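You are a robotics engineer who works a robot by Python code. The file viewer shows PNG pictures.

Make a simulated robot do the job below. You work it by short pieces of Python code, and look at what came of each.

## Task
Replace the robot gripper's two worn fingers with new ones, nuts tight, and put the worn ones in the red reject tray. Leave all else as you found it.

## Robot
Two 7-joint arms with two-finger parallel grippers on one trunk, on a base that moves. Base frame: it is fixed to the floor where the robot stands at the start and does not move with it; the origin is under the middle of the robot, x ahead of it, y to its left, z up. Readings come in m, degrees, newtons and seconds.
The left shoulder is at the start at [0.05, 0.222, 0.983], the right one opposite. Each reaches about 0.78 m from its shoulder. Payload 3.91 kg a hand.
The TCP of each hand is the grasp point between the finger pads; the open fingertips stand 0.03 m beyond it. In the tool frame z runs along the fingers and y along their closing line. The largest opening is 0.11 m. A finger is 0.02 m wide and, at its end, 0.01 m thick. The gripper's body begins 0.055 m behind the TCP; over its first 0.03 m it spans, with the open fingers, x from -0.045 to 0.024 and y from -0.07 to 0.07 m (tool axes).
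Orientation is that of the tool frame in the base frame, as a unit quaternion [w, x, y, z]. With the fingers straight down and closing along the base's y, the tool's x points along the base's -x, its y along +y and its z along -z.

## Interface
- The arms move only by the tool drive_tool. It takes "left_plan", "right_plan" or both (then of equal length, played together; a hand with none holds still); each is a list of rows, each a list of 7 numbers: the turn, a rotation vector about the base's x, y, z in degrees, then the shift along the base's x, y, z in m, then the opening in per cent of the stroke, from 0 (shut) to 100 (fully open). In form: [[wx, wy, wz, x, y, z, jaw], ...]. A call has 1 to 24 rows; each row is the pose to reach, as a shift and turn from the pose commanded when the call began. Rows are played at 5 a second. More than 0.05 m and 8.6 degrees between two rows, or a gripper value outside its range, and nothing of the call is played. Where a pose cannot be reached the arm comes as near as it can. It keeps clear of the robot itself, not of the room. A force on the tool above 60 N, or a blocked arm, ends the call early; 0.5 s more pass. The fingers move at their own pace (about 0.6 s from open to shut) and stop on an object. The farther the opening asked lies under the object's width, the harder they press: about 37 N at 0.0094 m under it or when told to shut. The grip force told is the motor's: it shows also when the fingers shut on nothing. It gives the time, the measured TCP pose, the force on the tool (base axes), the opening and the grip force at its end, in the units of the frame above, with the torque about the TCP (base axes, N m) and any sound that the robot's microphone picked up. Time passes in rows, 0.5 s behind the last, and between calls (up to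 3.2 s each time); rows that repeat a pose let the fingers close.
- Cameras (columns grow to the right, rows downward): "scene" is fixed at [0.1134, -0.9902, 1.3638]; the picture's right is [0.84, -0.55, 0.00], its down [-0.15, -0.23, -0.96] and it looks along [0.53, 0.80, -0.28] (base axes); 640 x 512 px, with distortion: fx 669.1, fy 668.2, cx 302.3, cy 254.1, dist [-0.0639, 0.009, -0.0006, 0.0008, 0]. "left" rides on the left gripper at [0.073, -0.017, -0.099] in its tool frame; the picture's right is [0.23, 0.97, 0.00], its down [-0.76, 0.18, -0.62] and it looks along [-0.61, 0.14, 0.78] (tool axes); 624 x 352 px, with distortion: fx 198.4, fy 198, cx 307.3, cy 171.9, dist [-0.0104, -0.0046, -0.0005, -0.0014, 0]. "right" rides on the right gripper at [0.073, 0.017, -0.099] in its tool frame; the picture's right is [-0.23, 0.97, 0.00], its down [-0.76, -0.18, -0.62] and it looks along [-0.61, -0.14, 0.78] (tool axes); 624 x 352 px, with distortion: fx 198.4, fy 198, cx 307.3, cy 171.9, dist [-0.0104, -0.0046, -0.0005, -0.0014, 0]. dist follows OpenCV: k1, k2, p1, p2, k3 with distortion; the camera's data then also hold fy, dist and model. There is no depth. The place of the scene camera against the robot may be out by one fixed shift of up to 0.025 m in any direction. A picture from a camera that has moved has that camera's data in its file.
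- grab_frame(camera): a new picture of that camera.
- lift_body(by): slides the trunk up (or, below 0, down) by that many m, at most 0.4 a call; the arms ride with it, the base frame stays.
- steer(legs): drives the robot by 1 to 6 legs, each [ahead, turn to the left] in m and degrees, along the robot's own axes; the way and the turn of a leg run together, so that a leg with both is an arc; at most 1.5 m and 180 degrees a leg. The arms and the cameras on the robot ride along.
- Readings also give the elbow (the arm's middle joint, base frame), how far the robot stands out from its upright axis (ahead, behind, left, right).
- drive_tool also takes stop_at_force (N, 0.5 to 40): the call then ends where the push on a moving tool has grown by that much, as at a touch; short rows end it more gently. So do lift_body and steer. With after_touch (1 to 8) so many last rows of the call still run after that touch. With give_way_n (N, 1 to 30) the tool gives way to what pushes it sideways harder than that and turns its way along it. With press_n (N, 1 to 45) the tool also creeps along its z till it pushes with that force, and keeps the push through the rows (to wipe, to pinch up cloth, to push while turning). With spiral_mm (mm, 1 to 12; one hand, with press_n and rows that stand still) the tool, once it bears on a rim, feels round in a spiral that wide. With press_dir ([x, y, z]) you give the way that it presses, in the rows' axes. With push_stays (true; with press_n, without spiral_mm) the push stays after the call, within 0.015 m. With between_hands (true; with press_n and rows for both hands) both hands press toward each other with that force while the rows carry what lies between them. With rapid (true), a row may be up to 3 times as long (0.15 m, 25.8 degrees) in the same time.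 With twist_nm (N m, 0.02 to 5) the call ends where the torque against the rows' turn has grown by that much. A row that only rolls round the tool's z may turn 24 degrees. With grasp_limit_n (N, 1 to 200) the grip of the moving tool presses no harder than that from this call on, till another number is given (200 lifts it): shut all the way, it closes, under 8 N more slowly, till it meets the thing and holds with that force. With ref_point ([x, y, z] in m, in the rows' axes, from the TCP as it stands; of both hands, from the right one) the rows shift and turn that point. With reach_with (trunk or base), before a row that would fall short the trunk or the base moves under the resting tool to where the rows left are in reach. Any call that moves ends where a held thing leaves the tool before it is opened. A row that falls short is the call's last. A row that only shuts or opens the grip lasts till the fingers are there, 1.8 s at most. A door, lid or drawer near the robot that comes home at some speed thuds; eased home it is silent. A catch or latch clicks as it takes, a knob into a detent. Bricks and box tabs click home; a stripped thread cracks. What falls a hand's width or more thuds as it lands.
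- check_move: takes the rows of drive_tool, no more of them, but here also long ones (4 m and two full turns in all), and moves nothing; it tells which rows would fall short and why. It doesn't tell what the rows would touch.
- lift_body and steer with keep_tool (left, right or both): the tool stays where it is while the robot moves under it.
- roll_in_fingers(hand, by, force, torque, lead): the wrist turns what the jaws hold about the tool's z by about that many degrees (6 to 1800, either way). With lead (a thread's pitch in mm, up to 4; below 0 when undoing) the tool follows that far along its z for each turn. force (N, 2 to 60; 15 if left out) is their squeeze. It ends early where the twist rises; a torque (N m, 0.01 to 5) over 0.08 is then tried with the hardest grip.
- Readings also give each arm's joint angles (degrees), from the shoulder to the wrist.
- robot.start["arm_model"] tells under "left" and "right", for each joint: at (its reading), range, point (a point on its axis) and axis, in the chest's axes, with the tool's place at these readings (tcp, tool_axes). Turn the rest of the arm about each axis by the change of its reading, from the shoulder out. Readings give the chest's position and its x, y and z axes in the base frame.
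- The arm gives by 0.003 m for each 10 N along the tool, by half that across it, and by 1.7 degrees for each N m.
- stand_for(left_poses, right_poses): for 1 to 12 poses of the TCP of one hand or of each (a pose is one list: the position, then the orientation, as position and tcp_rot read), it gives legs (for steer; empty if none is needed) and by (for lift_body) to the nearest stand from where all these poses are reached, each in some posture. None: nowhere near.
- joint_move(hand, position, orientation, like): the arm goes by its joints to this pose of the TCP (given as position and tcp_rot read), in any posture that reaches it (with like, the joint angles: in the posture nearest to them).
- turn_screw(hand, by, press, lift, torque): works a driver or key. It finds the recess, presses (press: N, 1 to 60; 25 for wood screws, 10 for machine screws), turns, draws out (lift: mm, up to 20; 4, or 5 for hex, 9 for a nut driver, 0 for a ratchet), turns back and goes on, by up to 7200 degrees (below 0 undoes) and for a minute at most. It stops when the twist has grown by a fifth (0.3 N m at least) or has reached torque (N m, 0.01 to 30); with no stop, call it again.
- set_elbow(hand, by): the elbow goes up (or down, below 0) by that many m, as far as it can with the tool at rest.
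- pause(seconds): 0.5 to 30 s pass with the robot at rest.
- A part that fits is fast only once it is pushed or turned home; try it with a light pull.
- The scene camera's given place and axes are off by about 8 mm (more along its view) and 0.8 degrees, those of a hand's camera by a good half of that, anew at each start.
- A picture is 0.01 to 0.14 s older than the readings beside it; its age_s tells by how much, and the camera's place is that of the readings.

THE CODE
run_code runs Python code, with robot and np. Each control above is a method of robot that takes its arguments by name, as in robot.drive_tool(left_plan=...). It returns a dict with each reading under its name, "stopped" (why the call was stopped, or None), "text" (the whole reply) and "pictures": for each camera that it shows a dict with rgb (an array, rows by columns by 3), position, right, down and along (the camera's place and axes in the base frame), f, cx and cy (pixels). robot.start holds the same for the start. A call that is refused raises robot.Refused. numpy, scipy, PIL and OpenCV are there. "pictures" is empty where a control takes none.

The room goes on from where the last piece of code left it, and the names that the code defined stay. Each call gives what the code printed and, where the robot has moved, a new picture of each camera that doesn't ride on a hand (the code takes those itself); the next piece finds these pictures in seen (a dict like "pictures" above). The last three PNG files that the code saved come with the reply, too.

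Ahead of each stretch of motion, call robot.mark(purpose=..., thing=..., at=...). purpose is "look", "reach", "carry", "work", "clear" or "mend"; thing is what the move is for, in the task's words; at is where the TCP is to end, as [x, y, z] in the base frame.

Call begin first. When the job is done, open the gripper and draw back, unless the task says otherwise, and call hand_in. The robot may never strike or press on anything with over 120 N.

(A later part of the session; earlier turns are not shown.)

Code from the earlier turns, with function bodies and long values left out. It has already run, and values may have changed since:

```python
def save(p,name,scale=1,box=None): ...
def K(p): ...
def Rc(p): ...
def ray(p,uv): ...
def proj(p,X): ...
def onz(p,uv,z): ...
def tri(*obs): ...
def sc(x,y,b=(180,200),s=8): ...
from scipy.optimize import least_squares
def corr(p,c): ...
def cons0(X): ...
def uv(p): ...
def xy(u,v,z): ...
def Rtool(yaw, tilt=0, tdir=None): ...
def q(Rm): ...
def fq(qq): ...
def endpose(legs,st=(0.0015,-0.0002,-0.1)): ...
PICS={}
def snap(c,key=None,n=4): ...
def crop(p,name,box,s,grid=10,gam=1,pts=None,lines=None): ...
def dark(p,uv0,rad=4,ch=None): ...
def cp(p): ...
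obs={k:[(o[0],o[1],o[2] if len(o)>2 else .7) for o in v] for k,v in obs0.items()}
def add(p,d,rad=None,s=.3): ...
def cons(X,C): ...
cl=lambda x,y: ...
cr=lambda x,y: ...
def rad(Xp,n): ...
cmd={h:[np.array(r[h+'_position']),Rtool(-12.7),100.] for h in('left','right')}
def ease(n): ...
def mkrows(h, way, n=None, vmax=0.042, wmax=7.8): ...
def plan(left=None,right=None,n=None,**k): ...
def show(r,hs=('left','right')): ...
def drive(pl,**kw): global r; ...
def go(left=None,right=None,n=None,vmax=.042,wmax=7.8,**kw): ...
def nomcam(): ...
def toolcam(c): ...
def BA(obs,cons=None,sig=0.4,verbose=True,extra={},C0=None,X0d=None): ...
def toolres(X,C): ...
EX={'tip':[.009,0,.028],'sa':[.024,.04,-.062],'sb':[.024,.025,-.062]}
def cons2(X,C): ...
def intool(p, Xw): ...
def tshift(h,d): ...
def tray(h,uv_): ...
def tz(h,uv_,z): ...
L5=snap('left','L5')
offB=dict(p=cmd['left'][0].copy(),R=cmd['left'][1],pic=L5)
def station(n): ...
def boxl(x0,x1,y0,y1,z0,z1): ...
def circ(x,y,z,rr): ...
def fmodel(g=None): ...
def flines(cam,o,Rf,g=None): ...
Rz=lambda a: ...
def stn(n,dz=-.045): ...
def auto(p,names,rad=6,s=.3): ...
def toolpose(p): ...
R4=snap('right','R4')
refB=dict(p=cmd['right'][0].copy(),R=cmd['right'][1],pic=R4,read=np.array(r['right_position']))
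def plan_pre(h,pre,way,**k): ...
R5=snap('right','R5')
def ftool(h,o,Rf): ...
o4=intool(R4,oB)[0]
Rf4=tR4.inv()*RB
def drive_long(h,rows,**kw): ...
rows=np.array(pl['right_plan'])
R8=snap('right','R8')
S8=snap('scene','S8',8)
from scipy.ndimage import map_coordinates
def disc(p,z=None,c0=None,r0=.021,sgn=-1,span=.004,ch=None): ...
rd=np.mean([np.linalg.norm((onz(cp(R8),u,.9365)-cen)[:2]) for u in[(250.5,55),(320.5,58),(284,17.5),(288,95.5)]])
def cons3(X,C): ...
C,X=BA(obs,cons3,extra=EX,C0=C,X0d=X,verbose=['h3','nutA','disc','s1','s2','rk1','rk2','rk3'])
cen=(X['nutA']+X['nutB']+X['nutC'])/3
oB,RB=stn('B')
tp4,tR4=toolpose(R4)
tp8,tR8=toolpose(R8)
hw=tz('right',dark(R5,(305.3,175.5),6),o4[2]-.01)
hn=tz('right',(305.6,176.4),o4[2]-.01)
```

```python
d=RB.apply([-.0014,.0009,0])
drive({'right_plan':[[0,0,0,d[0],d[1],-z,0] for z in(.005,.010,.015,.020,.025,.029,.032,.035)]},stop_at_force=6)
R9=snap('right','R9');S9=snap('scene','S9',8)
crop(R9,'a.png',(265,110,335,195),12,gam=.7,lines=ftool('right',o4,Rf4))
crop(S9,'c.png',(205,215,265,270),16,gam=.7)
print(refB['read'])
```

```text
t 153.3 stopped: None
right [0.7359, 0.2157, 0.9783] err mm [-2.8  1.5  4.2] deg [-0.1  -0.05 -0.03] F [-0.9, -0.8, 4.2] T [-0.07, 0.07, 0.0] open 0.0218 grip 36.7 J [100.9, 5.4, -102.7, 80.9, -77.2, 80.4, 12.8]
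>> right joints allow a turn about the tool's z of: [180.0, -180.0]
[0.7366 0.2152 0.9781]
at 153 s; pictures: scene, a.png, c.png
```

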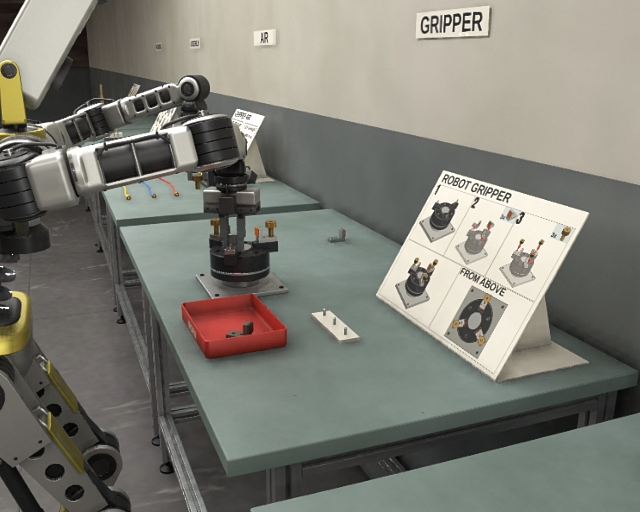

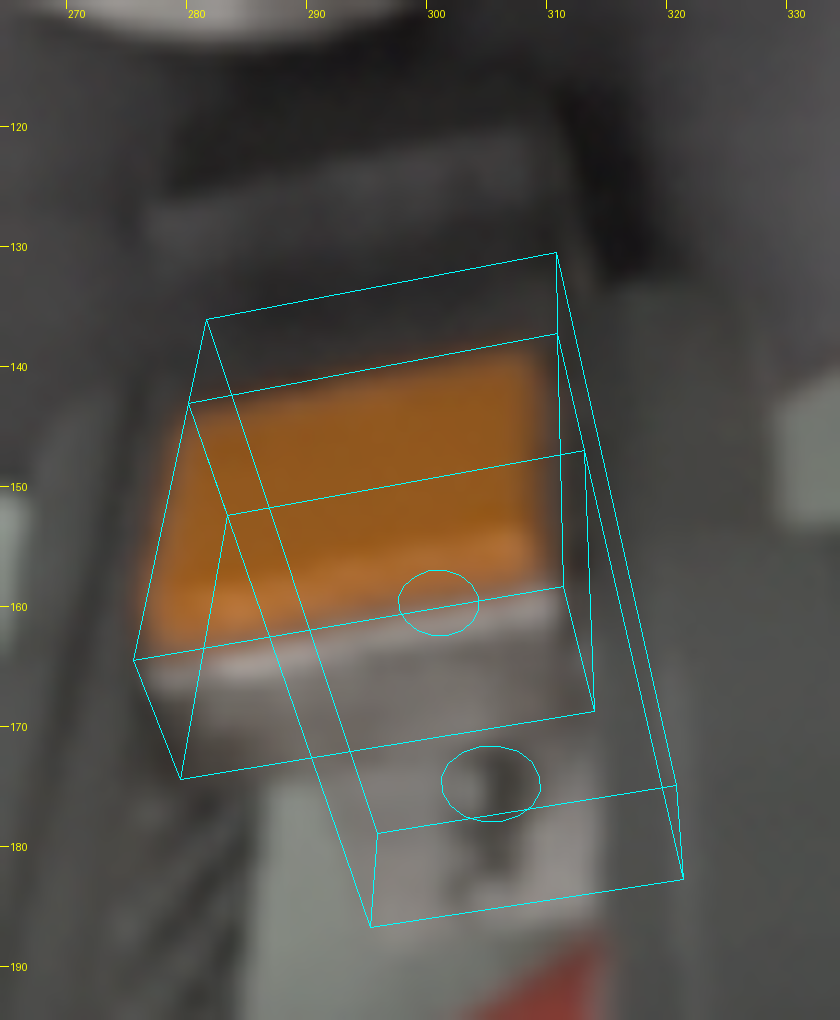

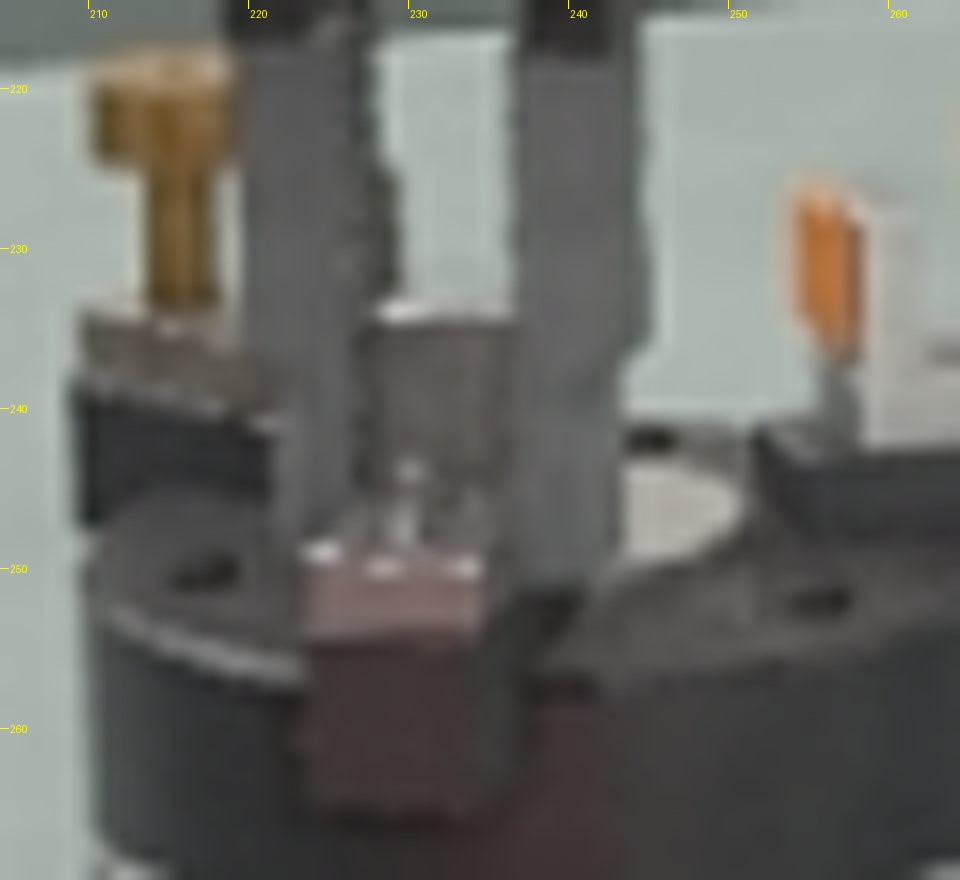

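```python
robot.mark(purpose='carry',thing="nut of the first new finger",at=list(offB['p']))
p0=cmd['right'][0];waitR=xy(.17,.31,1.07)
pre=[[0,0,0,0,0,0,33],[0,0,0,0,0,0,33],[0,0,0,0,0,.015,33],[0,0,0,0,0,.045,33]]
pr=plan_pre('right',pre,[(p0+[-.005,-.02,.085],None,33),(waitR,None,33)],n=11)['right_plan']
hovL=offB['p']+[0,0,.009]
plf=mkrows('left',[(np.r_[hovL[:2],1.085],None,0),(hovL,None,0)],n=11).tolist()
plf=[[0,0,0,0,0,0,0]]*6+plf;pr=pr+[pr[-1]]*2
a=np.array(plf)[:,3:6]+cmd['left'][0];b=np.array(pr)[:,3:6]+p0;print(np.round(np.linalg.norm((a-b)[:,:2],axis=1),3),np.round(a[-5:],3))
drive({'left_plan':plf,'right_plan':pr})
L7=snap('left','L7');S10=snap('scene','S10',8)
crop(L7,'a.png',(240,60,420,220),6,gam=.7)
crop(S10,'c.png',(205,210,265,265),16,gam=.7)
```

```text
[0.282 0.282 0.282 0.282 0.289 0.312 0.326 0.324 0.322 0.32  0.318 0.316
 0.314 0.312 0.295 0.282 0.282] [[0.74  0.278 1.084]
 [0.733 0.245 1.082]
 [0.727 0.213 1.075]
 [0.724 0.2   1.048]
 [0.724 0.2   1.031]]
t 157.8 stopped: None
left [0.724, 0.1993, 1.0301] err mm [ 0.1 -0.8 -0.9] deg [0. 0. 0.] F [0.0, 0.2, -0.2] T [-0.02, 0.01, -0.01] open 0.0239 grip 35.5 J [97.1, 16.7, -87.9, 90.4, 97.1, -94.2, 152.3]
right [0.6752, -0.0767, 1.0704] err mm [0.  1.1 0.4] deg [-0.05  0.1  -0.03] F [-0.8, -0.7, 0.2] T [0.0, 0.02, -0.04] open 0.0365 grip 0.0 J [111.5, 53.4, -99.7, 98.5, -76.2, 95.7, -15.7]
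>> left joints allow a turn about the tool's z of: [320.0, -20.0]
>> right joints allow a turn about the tool's z of: [190.0, -150.0]
at 158 s; pictures: scene, a.png, c.png
```

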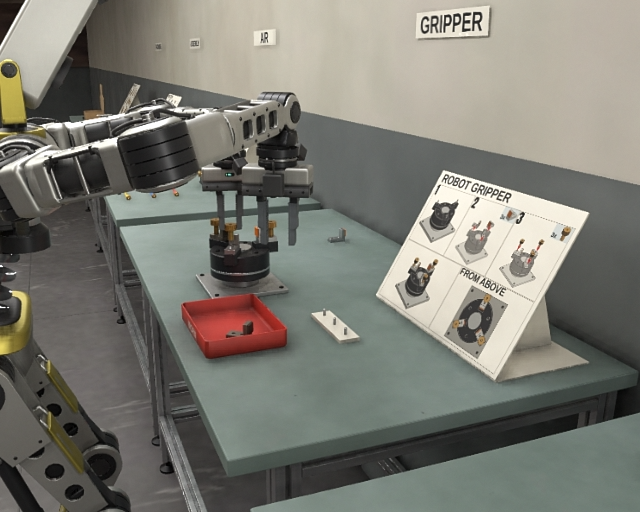

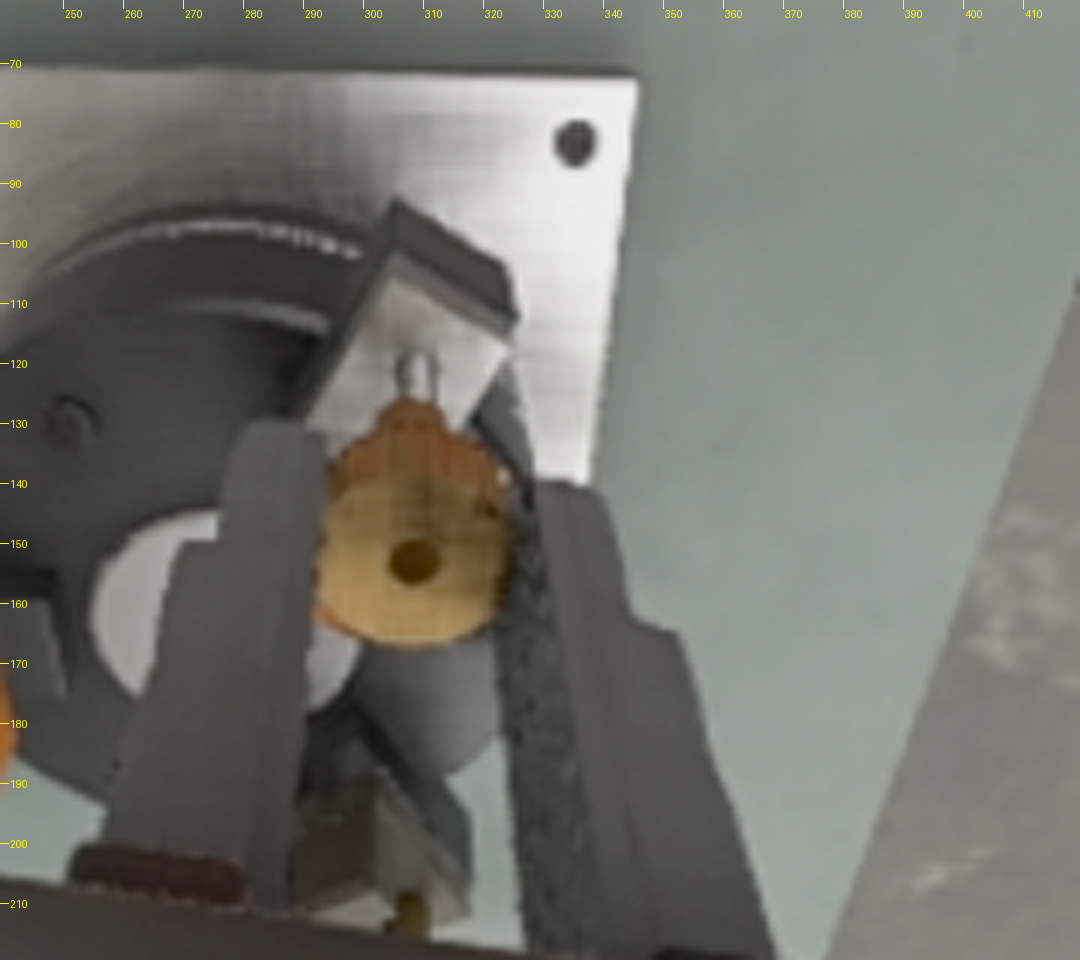

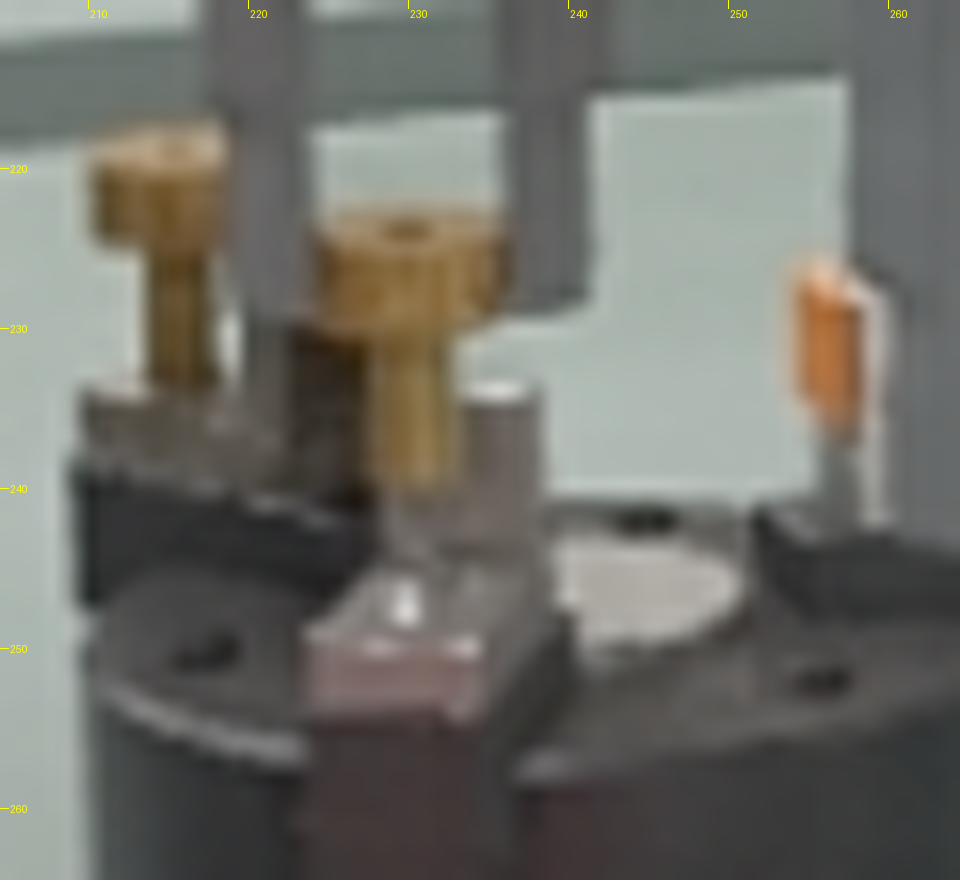

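```python
auto(L7,['h2','h3'],7);add(L7,{'s2':(251.5,130)},None,.8)
C,X=BA(obs,cons3,extra=EX,C0=C,X0d=X,verbose=['h2','h3','s2'])
tp5,tR5=toolpose(L5);tp7,tR7=toolpose(L7);dd=(tp7+tR7.apply([0,0,.057]))-(tp5+tR5.apply([0,0,.057]));print(dd*1000, tp7+tR7.apply([0,0,.057])-X['nutB'])
d=-dd*(np.linalg.norm(dd[:2])<.002)
robot.mark(purpose='work',thing="nut of the first new finger",at=list(offB['p']-[0,0,.0095]))
drive({'left_plan':[[0,0,0,d[0],d[1],-z,0] for z in(.004,.008,.011,.014,.017)]},stop_at_force=4)
S11=snap('scene','S11',8);crop(S11,'c.png',(205,210,265,265),16,gam=.7)
```

```text
h2 [335.7  83.6] [335.44  83.43]
h3 [223.1  82.4] [223.17  82.07]
h2 [0.6862 0.1983 0.8596] [[-0.0, 0.0], [-0.1, -0.1], [0.6, 0.5], [0.0, -0.1], [0.0, 0.0], [0.1, 0.0], [0.0, -0.0], [0.0, -0.0], [0.1, -0.0]]
h3 [0.8269 0.168  0.8595] [[0.1, -0.1], [-0.1, 0.1], [-0.0, 0.1], [0.1, 0.1], [-0.1, -0.0], [-0.0, 0.4], [-0.1, 0.0], [-0.1, 0.0]]
s2 [0.7871 0.2059 0.9351] [[0.1, 0.1], [0.8, -0.6], [0.5, 0.5], [0.1, 0.1], [-0.0, -0.6], [0.2, 0.2], [-0.2, 0.2], [-0.2, 0.5], [-0.4, 0.3]]
scene [ 0.6756  0.4025 -0.0211] [16.9722 21.623  -9.8871] sd [0.16 0.14 0.17] [3.3 4.2 3.9]
left [ 0.3602 -0.0249 -0.2346] [-1.0747 -2.6334 -3.8166] sd [0.11 0.09 0.09] [0.3 1.4 1.8]
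right [-0.0444 -0.4829  0.6362] [ 4.4546 -3.8222 -3.2602] sd [0.1  0.08 0.09] [0.3 1.4 1.8]
[ 0.6476 -1.119   9.1474] [ 0.001  -0.0007 -0.0185]
t 159.4 stopped: stopped in row 5 (left hand): the force on the tool changed by as much as was asked; the commanded pose now lies on the row's line, as far along as the tool got
left [0.7229, 0.2011, 1.0154] err mm [0. 0. 0.] deg [0. 0. 0.] F [-1.1, -1.5, 0.5] T [-0.1, 0.06, -0.03] open 0.0239 grip 35.2 J [95.6, 17.1, -88.6, 91.3, 95.7, -92.9, 152.6]
>> left joints allow a turn about the tool's z of: [320.0, -20.0]
>> stopped in row 5 (left hand): the force on the tool changed by as much as was asked; the commanded pose now lies on the row's line, as far along as the tool got
at 159 s; pictures: scene, c.png
```

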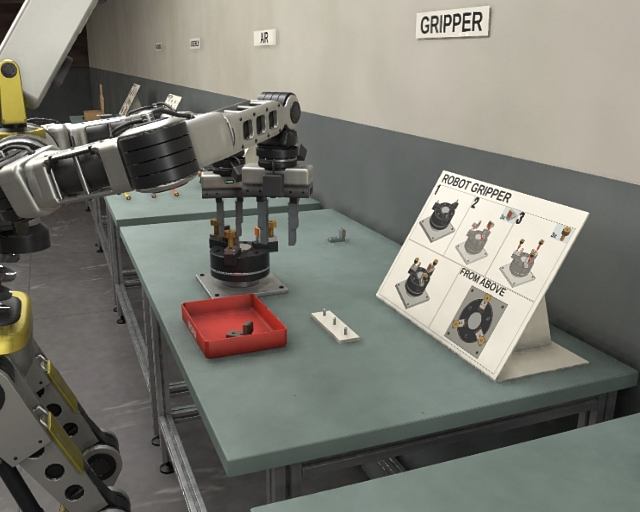

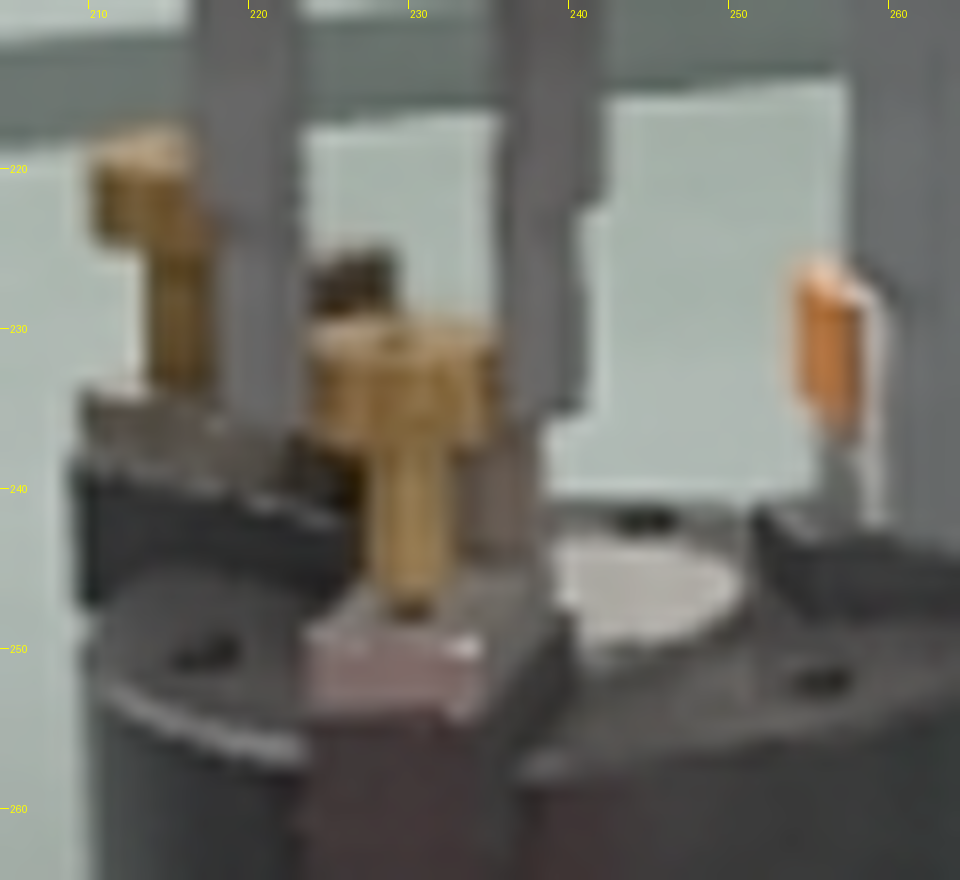

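```python
r=robot.roll_in_fingers(hand='left',by=1800,force=20,torque=0.6,lead=1.0)
print(r['text'])
L8=snap('left','L8');S12=snap('scene','S12',8)
crop(L8,'a.png',(240,60,420,220),6,gam=.7)
crop(S12,'c.png',(205,210,265,265),16,gam=.7)
```

```text
t: 227.6
left_position: [0.7232, 0.1989, 1.0126]
left_tcp_rot: [-0.001, 0.89, -0.456, -0.002]
left_ft_force: [0.2, 0.5, 0.7]
left_mean force: [-0.18, 0.06, 0.26]
left_ft_torque: [-0.02, -0.03, 0.02]
left_opening: 0.0379
left_gripper_force: 0.1
left_joint angles: [79.0, 14.0, -69.0, 91.4, 79.4, -108.6, -147.8]
left_elbow: [0.6863, 0.4744, 1.1131]
right_position: [0.6752, -0.0766, 1.0703]
right_tcp_rot: [0.0, 0.915, 0.404, -0.001]
right_ft_force: [-0.1, -0.1, -0.6]
right_mean force: [0.05, 0.19, -0.01]
right_ft_torque: [0.01, -0.04, 0.02]
right_opening: 0.0365
right_gripper_force: 0.1
right_joint angles: [111.0, 53.6, -99.9, 98.8, -76.6, 95.2, -15.6]
right_elbow: [0.4204, -0.2155, 1.2335]
trunk travel left (down, up): [-0.402, 0.08]
robot x, y, heading: [0.2927, 0.2781, -12.8]
stands out: [0.527, 0.293, 0.34, 0.516]
chest position: [0.2951, 0.2772, 1.1653]
chest axes: [[0.9757, -0.2193, 0.0], [0.2193, 0.9757, 0.0], [0.0, 0.0, 1.0]]
fingers rolled: 1380.0
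strokes: 8
at 228 s; pictures: scene, a.png, c.png
```

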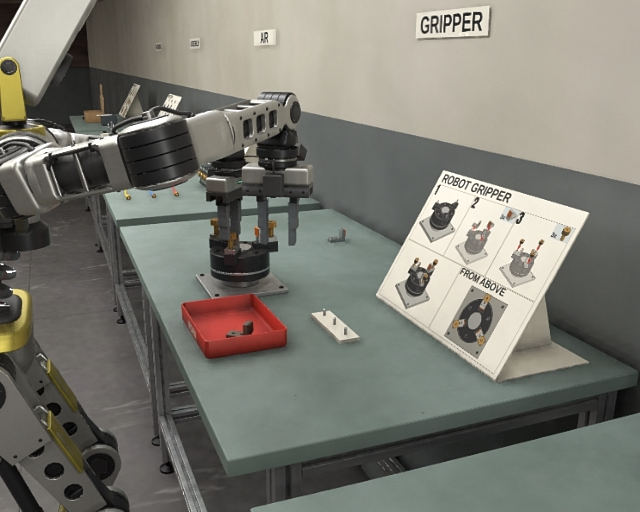

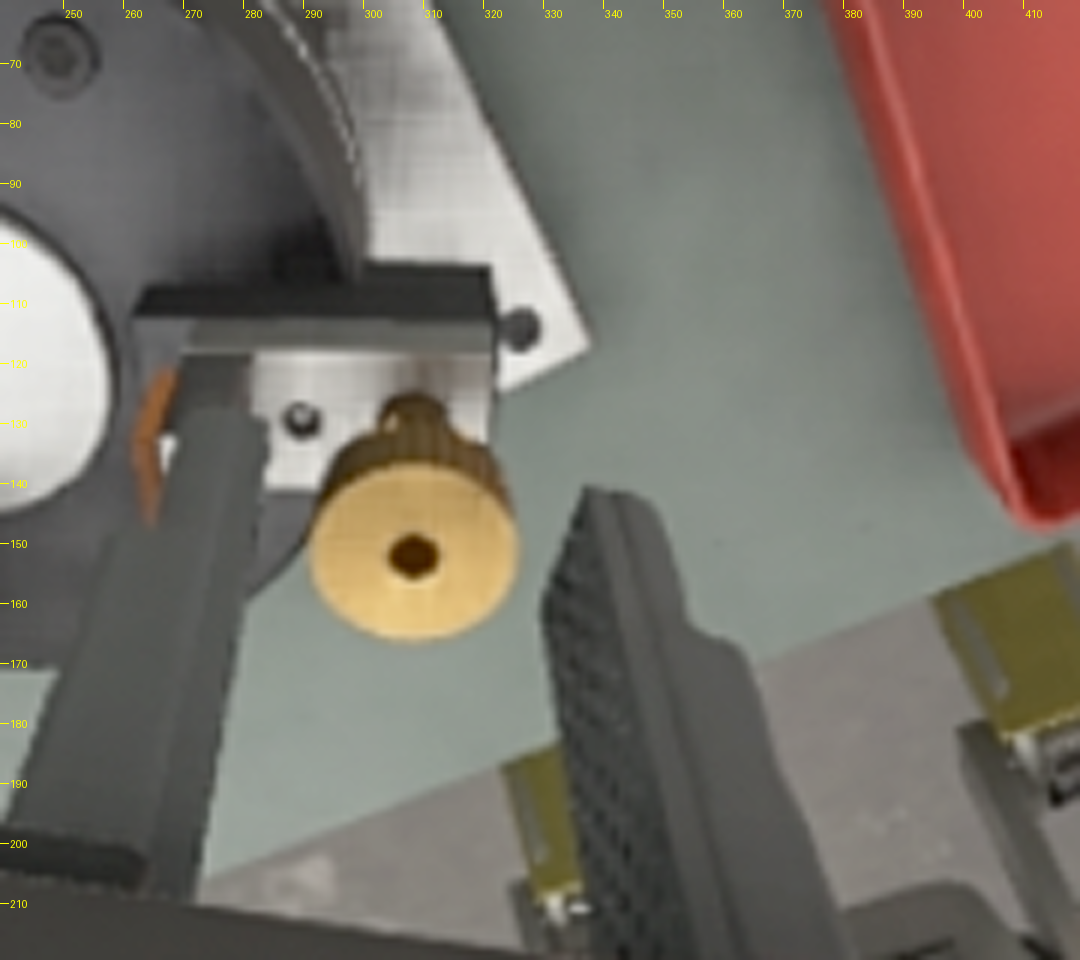

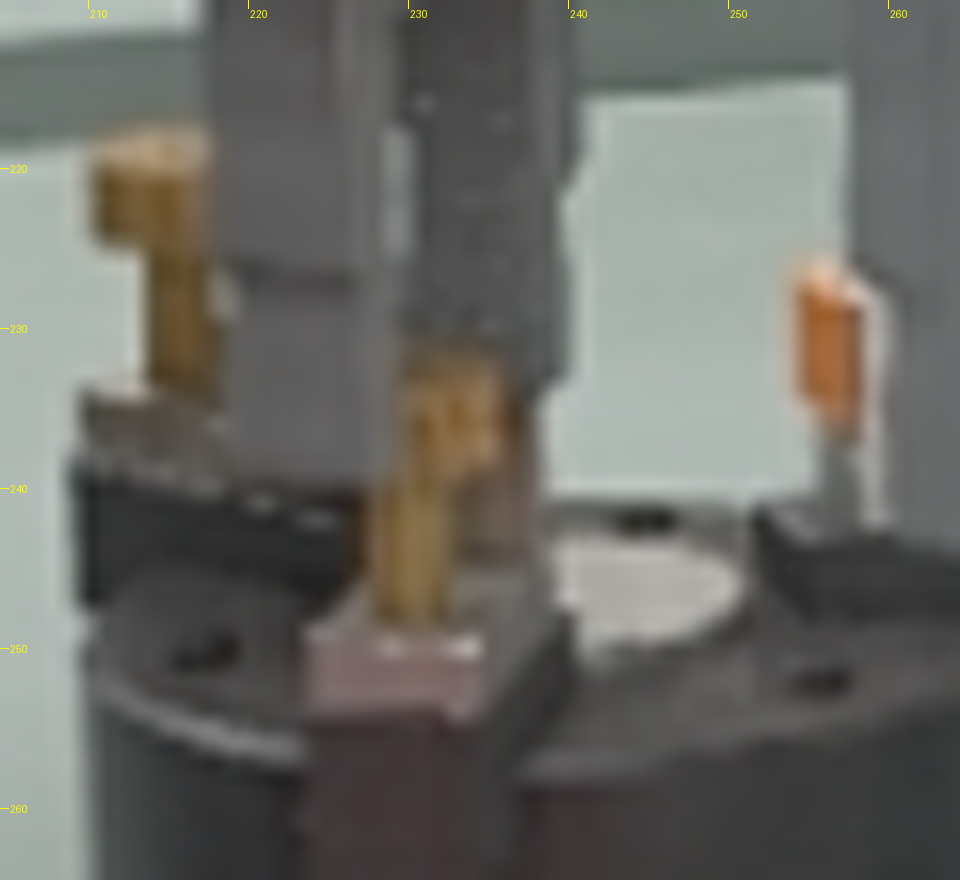

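```python
r=robot.roll_in_fingers(hand='left',by=540,force=20,torque=0.6,lead=1.0)
print(r['text'])
L8=snap('left','L8');S12=snap('scene','S12',8)
crop(L8,'a.png',(240,60,420,220),6,gam=.7)
crop(S12,'c.png',(205,210,265,265),16,gam=.7)
```

```text
t: 251.6
left_position: [0.7235, 0.1986, 1.0124]
left_tcp_rot: [-0.002, 0.96, -0.282, -0.003]
left_ft_force: [0.2, 0.4, 0.8]
left_mean force: [0.04, -0.56, -0.14]
left_ft_torque: [-0.02, 0.0, -0.04]
left_opening: 0.0373
left_gripper_force: 0.1
left_joint angles: [78.8, 13.8, -68.8, 91.3, 79.2, -108.7, -126.3]
left_elbow: [0.6859, 0.4715, 1.1147]
right_position: [0.6752, -0.0765, 1.0703]
right_tcp_rot: [0.0, 0.915, 0.404, -0.001]
right_ft_force: [-0.4, -0.7, -0.2]
right_mean force: [-0.04, -0.06, -0.07]
right_ft_torque: [0.04, -0.04, -0.01]
right_opening: 0.0365
right_gripper_force: 0.0
right_joint angles: [111.0, 53.6, -99.9, 98.8, -76.6, 95.2, -15.6]
right_elbow: [0.4204, -0.2155, 1.2335]
trunk travel left (down, up): [-0.407, 0.076]
robot x, y, heading: [0.2927, 0.2781, -12.8]
stands out: [0.534, 0.293, 0.34, 0.516]
chest position: [0.2951, 0.2772, 1.1653]
chest axes: [[0.9757, -0.2193, 0.0], [0.2193, 0.9757, 0.0], [0.0, 0.0, 1.0]]
fingers rolled: 140.0
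strokes: 3
stopped: it turns too hard, or the strokes slip, at about 0.35 N m
at 252 s; pictures: scene, a.png, c.png
```

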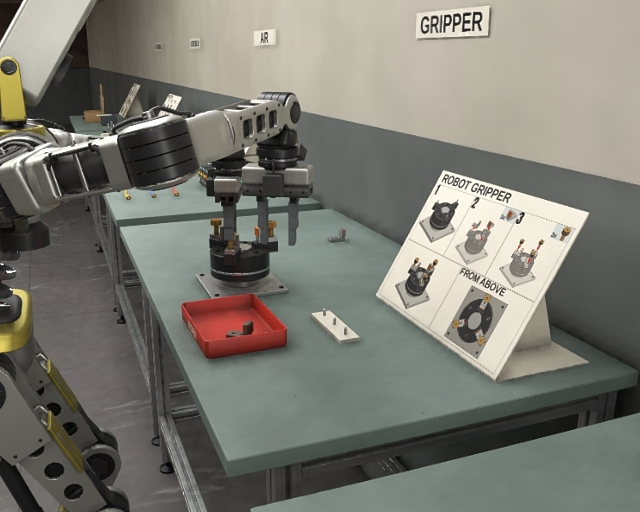

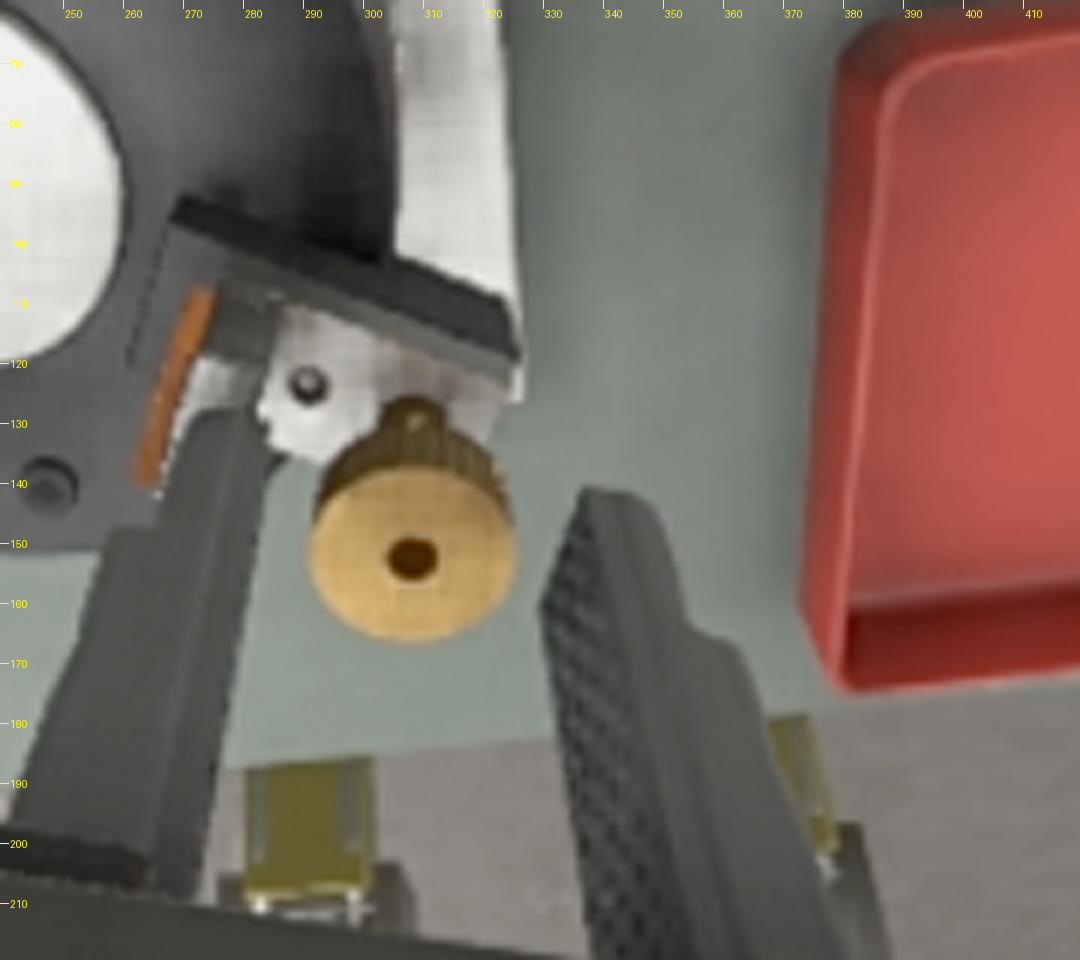

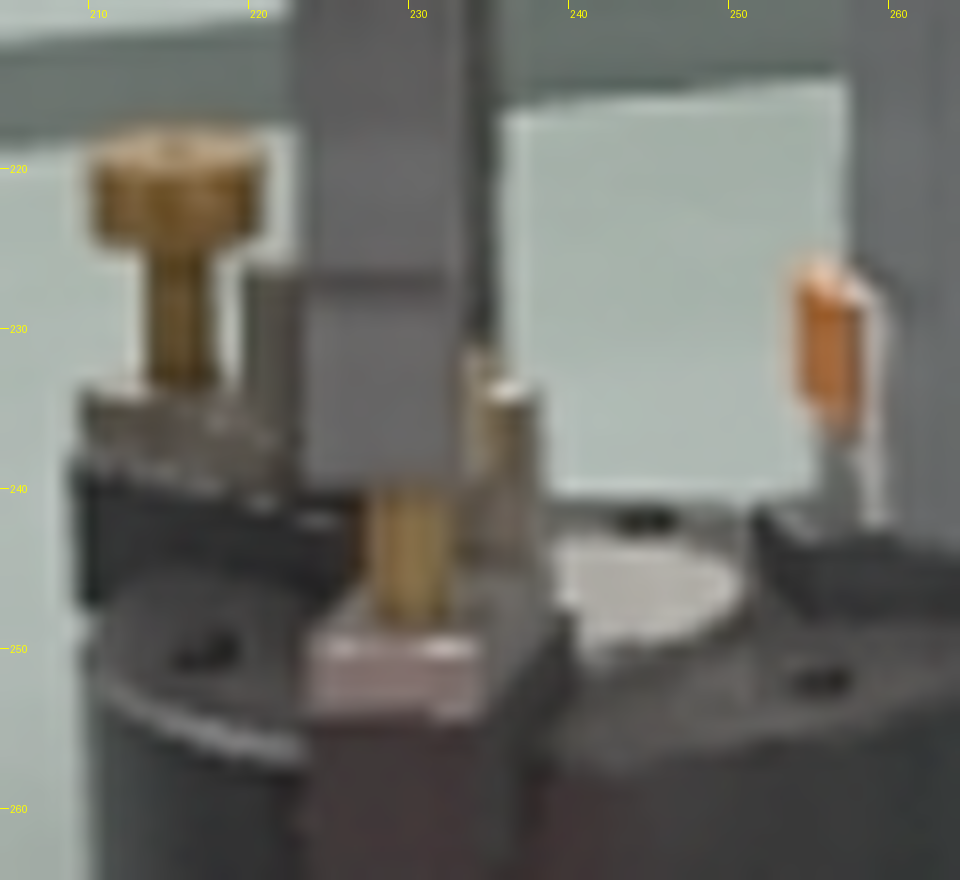

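```python
cmd['left']=[np.array(r['left_position']),fq(r['left_tcp_rot']),34.]
cen=(X['nutA']+X['nutB']+X['nutC'])/3
TILT=20;RA_=Rtool(station('A')-180,TILT);waitL=xy(.12,.99,1.08);p0=cmd['left'][0]
w=(RA_*cmd['left'][1].inv()).as_rotvec(degrees=True);print(w)
plf=plan_pre('left',[[0,0,0,0,0,.012,34],[0,0,0,0,0,.04,34]],[(p0+[0,.03,.07],w*.07,34),(waitL,w,34)],wmax=8.2)['left_plan']
nA=X['nutA'].copy();n=len(plf)
pr=mkrows('right',[(np.r_[nA[:2]+[0,-.02],1.07],None,33),(np.r_[nA[:2],1.05],None,33)],n=n-5).tolist()
pr=[[0,0,0,0,0,0,33]]*5+pr
a=np.array(plf)[:,3:6]+p0;b=np.array(pr)[:,3:6]+cmd['right'][0];print(n,np.round(np.linalg.norm((a-b)[:,:2],axis=1),3))
pl={'left_plan':plf,'right_plan':pr}
t=robot.check_move(**pl)['text'];print(t)
```

```text
[-15.6226  20.1197 138.7304]
21 [0.281 0.281 0.292 0.315 0.338 0.346 0.341 0.335 0.33  0.325 0.32  0.314
 0.309 0.304 0.298 0.293 0.288 0.283 0.277 0.273 0.275]
every row is in reach
at 252 s; pictures: scene
```

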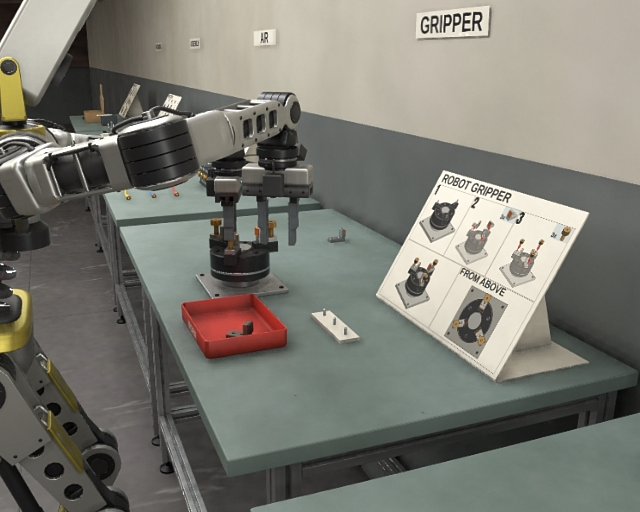

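```python
robot.mark(purpose='reach',thing="nut of the second worn finger",at=[nA[0],nA[1],1.012])
drive(pl)
L9=snap('left','L9');R10=snap('right','R10');S13=snap('scene','S13',8)
save(L9,'l.png',2);save(R10,'r.png',2);crop(S13,'c.png',(195,190,285,270),12,gam=.7)
print(proj(cp(R10),[X[n] for n in['nutA','nutB','nutC','h1','h2','h3','disc']]))
print(proj(cp(L9),[X[n] for n in['nutA','nutB','nutC','h1','h2','h3','disc']]))
```

```text
t 256.4 stopped: None
left [0.7772, 0.5968, 1.0813] err mm [0.1 0.4 1.3] deg [0.11 0.13 0.3 ] F [0.2, -0.1, 0.8] T [0.01, 0.03, -0.03] open 0.0373 grip 0.0 J [89.6, 84.9, -71.9, 97.6, 106.7, -93.4, -43.7]
right [0.75, 0.3237, 1.0498] err mm [ 0.4  0.6 -0.2] deg [-0.05  0.1  -0.03] F [0.6, 1.4, 0.8] T [0.01, -0.02, -0.02] open 0.0365 grip 0.0 J [104.4, -16.0, -95.6, 55.6, -73.1, 90.1, 10.6]
>> left joints allow a turn about the tool's z of: [120.0, -210.0]
>> right joints allow a turn about the tool's z of: [170.0, -180.0]
[[301.5689 131.8334]
 [375.2118 203.8869]
 [454.264  101.9482]
 [282.0206 100.9372]
 [341.0001 160.6653]
 [418.7848 107.5755]
 [363.0844 128.8904]]
[[224.8281 187.4285]
 [202.7407 203.4862]
 [258.4186 211.7397]
 [228.6046 124.5704]
 [205.4714 152.6021]
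 [254.7822 174.6246]
 [235.4293 181.4182]]
at 256 s; pictures: scene, l.png, r.png, c.png
```

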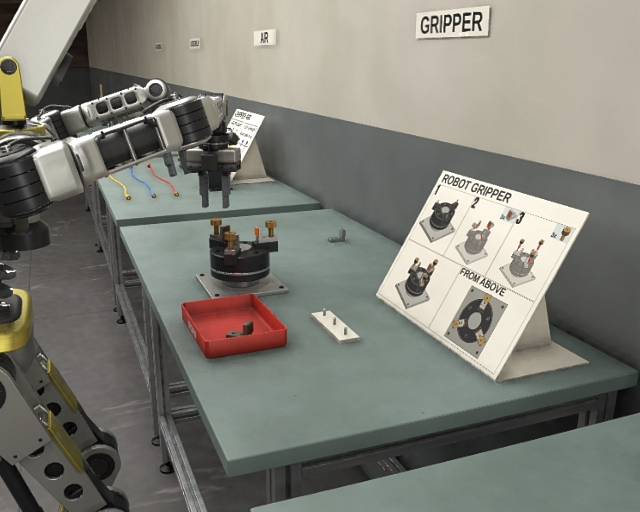

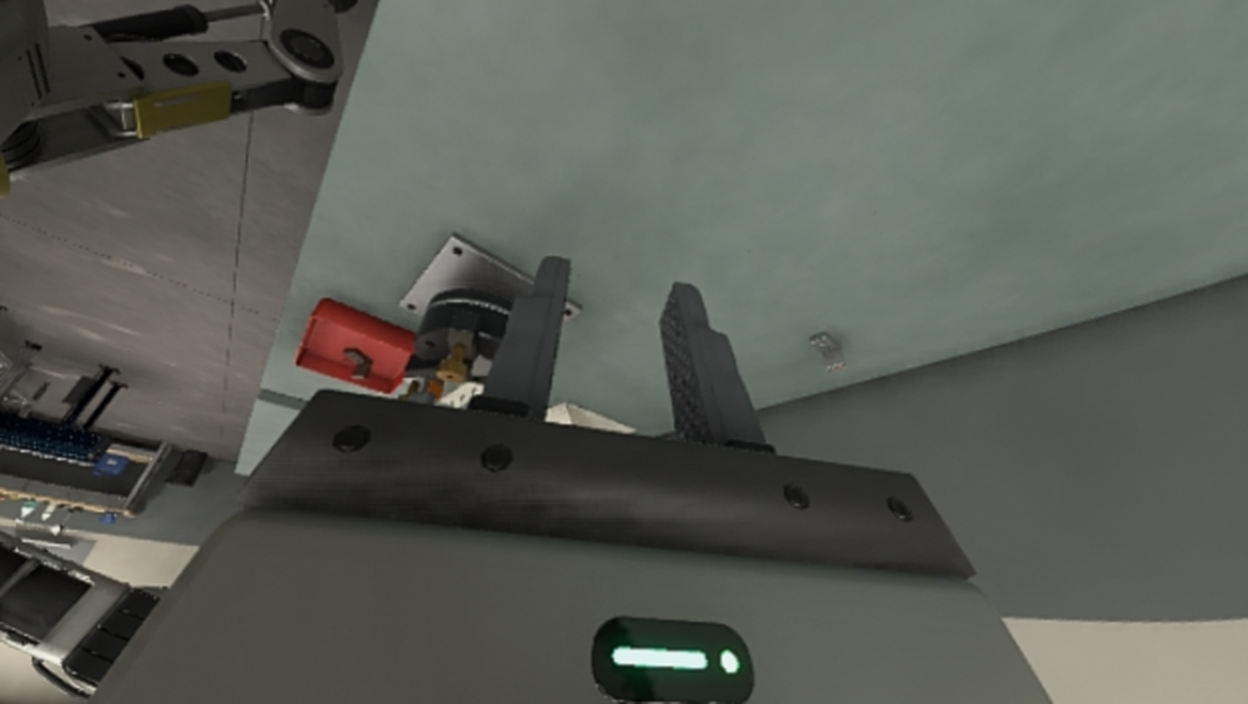

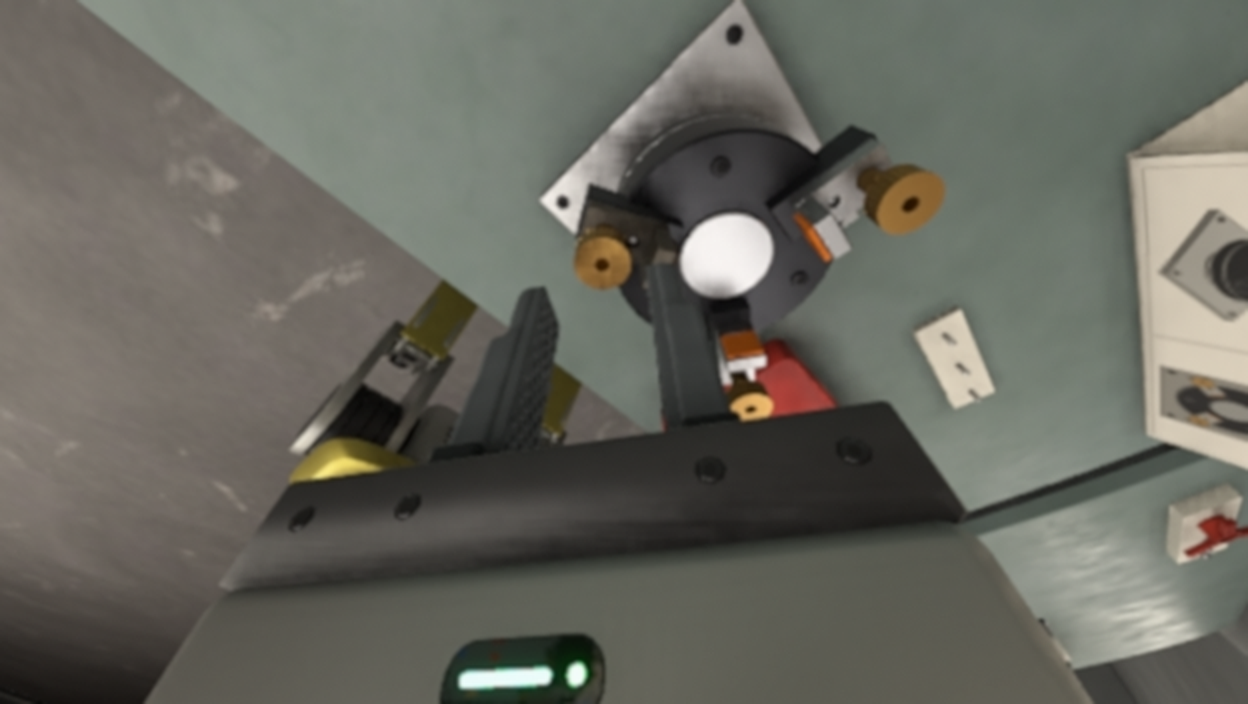

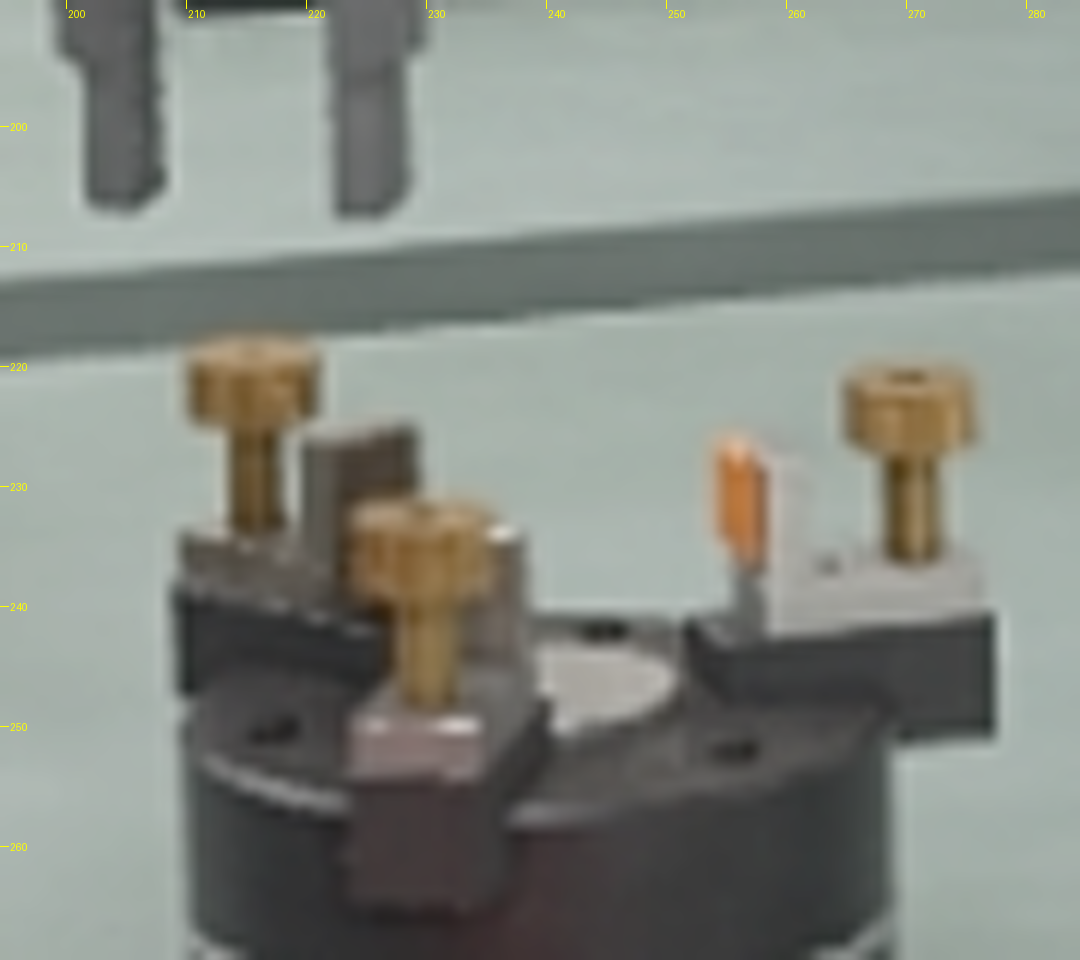

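```python
auto(R10,['nutA','nutC','h1'],5.5)
print('nutB check',dark(R10,(375.3,204),3.5))
u,rr,n_,e=disc(R10,r0=rd);obs['disc'].append((R10,u,.3))
add(R10,{'h4':(367,17)},7);add(L9,{'h4':(283.5,155.5)},None,1.)
add(R10,{'s2':(399,138.7),'rk2':(456.7,165.2),'rk1':(478,204.2)},None,.8)
auto(L9,['h1','h2'],3.5,.4)
C,X=BA(obs,cons3,extra=EX,C0=C,X0d=X,verbose=['nutA','nutC','h1','h4','disc'])
cen=(X['nutA']+X['nutB']+X['nutC'])/3
print('nutB pred',proj(cp(R10),X['nutB']))
tp,tR=toolpose(R10);print(tp,(tR*Rtool(station('B')).inv()).as_rotvec(degrees=True),intool(R10,X['nutA']))
d=X['nutA']-(tp+tR.apply([0,0,.022]));print(d)
tg=cmd['right'][0]+d
go(right=[(tg+[0,0,.02],None,32),(tg,None,32)],n=4)
R11=snap('right','R11');S14=snap('scene','S14',8)
u=dark(R11,proj(cp(R11),X['nutA'])[0],7);print(u,[tz('right',u,z) for z in(.021,.022,.023)])
crop(R11,'a.png',(220,60,400,220),6,gam=.7);crop(S14,'c.png',(195,190,285,270),12,gam=.7)
```

```text
nutA [301.6 131.8] [300.51 132.06]
nutC [454.3 101.9] [454.82 101.8 ]
h1 [282.  100.9] [281.02 100.74]
nutB check (np.float64(374.87), np.float64(204.24))
h1 [228.6 124.6] [228.5  125.17]
h2 [205.5 152.6] [205.18 153.06]
h1 [0.7168 0.3392 0.8603] [[0.1, 0.1], [-0.1, -0.2], [0.4, 0.3], [0.1, -0.1], [-0.1, -0.1], [0.2, 0.1], [-0.1, -0.2]]
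nutA [0.7495 0.3232 0.9914] [[-0.4, -0.1], [-0.0, 0.0], [0.0, 0.0], [-0.1, 0.0], [-0.1, 0.0], [-0.0, 0.0], [0.0, -0.0], [0.1, -0.1]]
nutC [0.8431 0.2381 0.9915] [[-0.1, -0.4], [-0.2, -0.0], [0.4, 0.6], [0.0, 0.1], [-0.1, -0.0], [-0.1, 0.0], [-0.1, -0.0]]
disc [0.7716 0.2536 0.9402] [[-0.0, -0.0], [0.0, -0.1], [0.0, -0.0], [0.1, -0.1], [0.0, -0.1], [-0.3, -0.0], [0.1, 0.1], [0.1, -0.0]]
h4 [0.8578 0.3084 0.8596] [[-0.0, 0.0], [0.2, 0.0]]
scene [ 0.6717  0.4065 -0.0222] [ 17.0563  21.0128 -10.2462] sd [0.16 0.13 0.17] [3.2 4.2 3.9]
left [ 0.3453 -0.038  -0.2496] [-1.1077 -2.2414 -4.3187] sd [0.1  0.08 0.09] [0.3 1.3 1.7]
right [-0.0394 -0.485   0.6306] [ 4.479  -3.4619 -3.6916] sd [0.09 0.08 0.08] [0.3 1.3 1.7]
nutB pred [[374.9988 204.3616]]
[0.7503 0.3233 1.0496] [0.042  0.0522 0.0807] [[-0.0006 -0.0005  0.0582]]
[-0.0008 -0.0001 -0.0362]
t 257.7 stopped: None
right [0.7471, 0.3228, 1.0134] err mm [-1.7 -0.3 -0.4] deg [-0.05  0.1  -0.03] F [0.0, -0.3, -0.5] T [-0.03, 0.0, 0.01] open 0.0358 grip 0.1 J [101.0, -15.2, -98.0, 58.6, -75.1, 86.4, 12.2]
>> right joints allow a turn about the tool's z of: [160.0, -180.0]
(np.float64(300.11), np.float64(150.5)) [array([0.0037, 0.0012, 0.021 ]), array([0.0031, 0.001 , 0.022 ]), array([0.0025, 0.0009, 0.023 ])]
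at 258 s; pictures: scene, a.png, c.png
```

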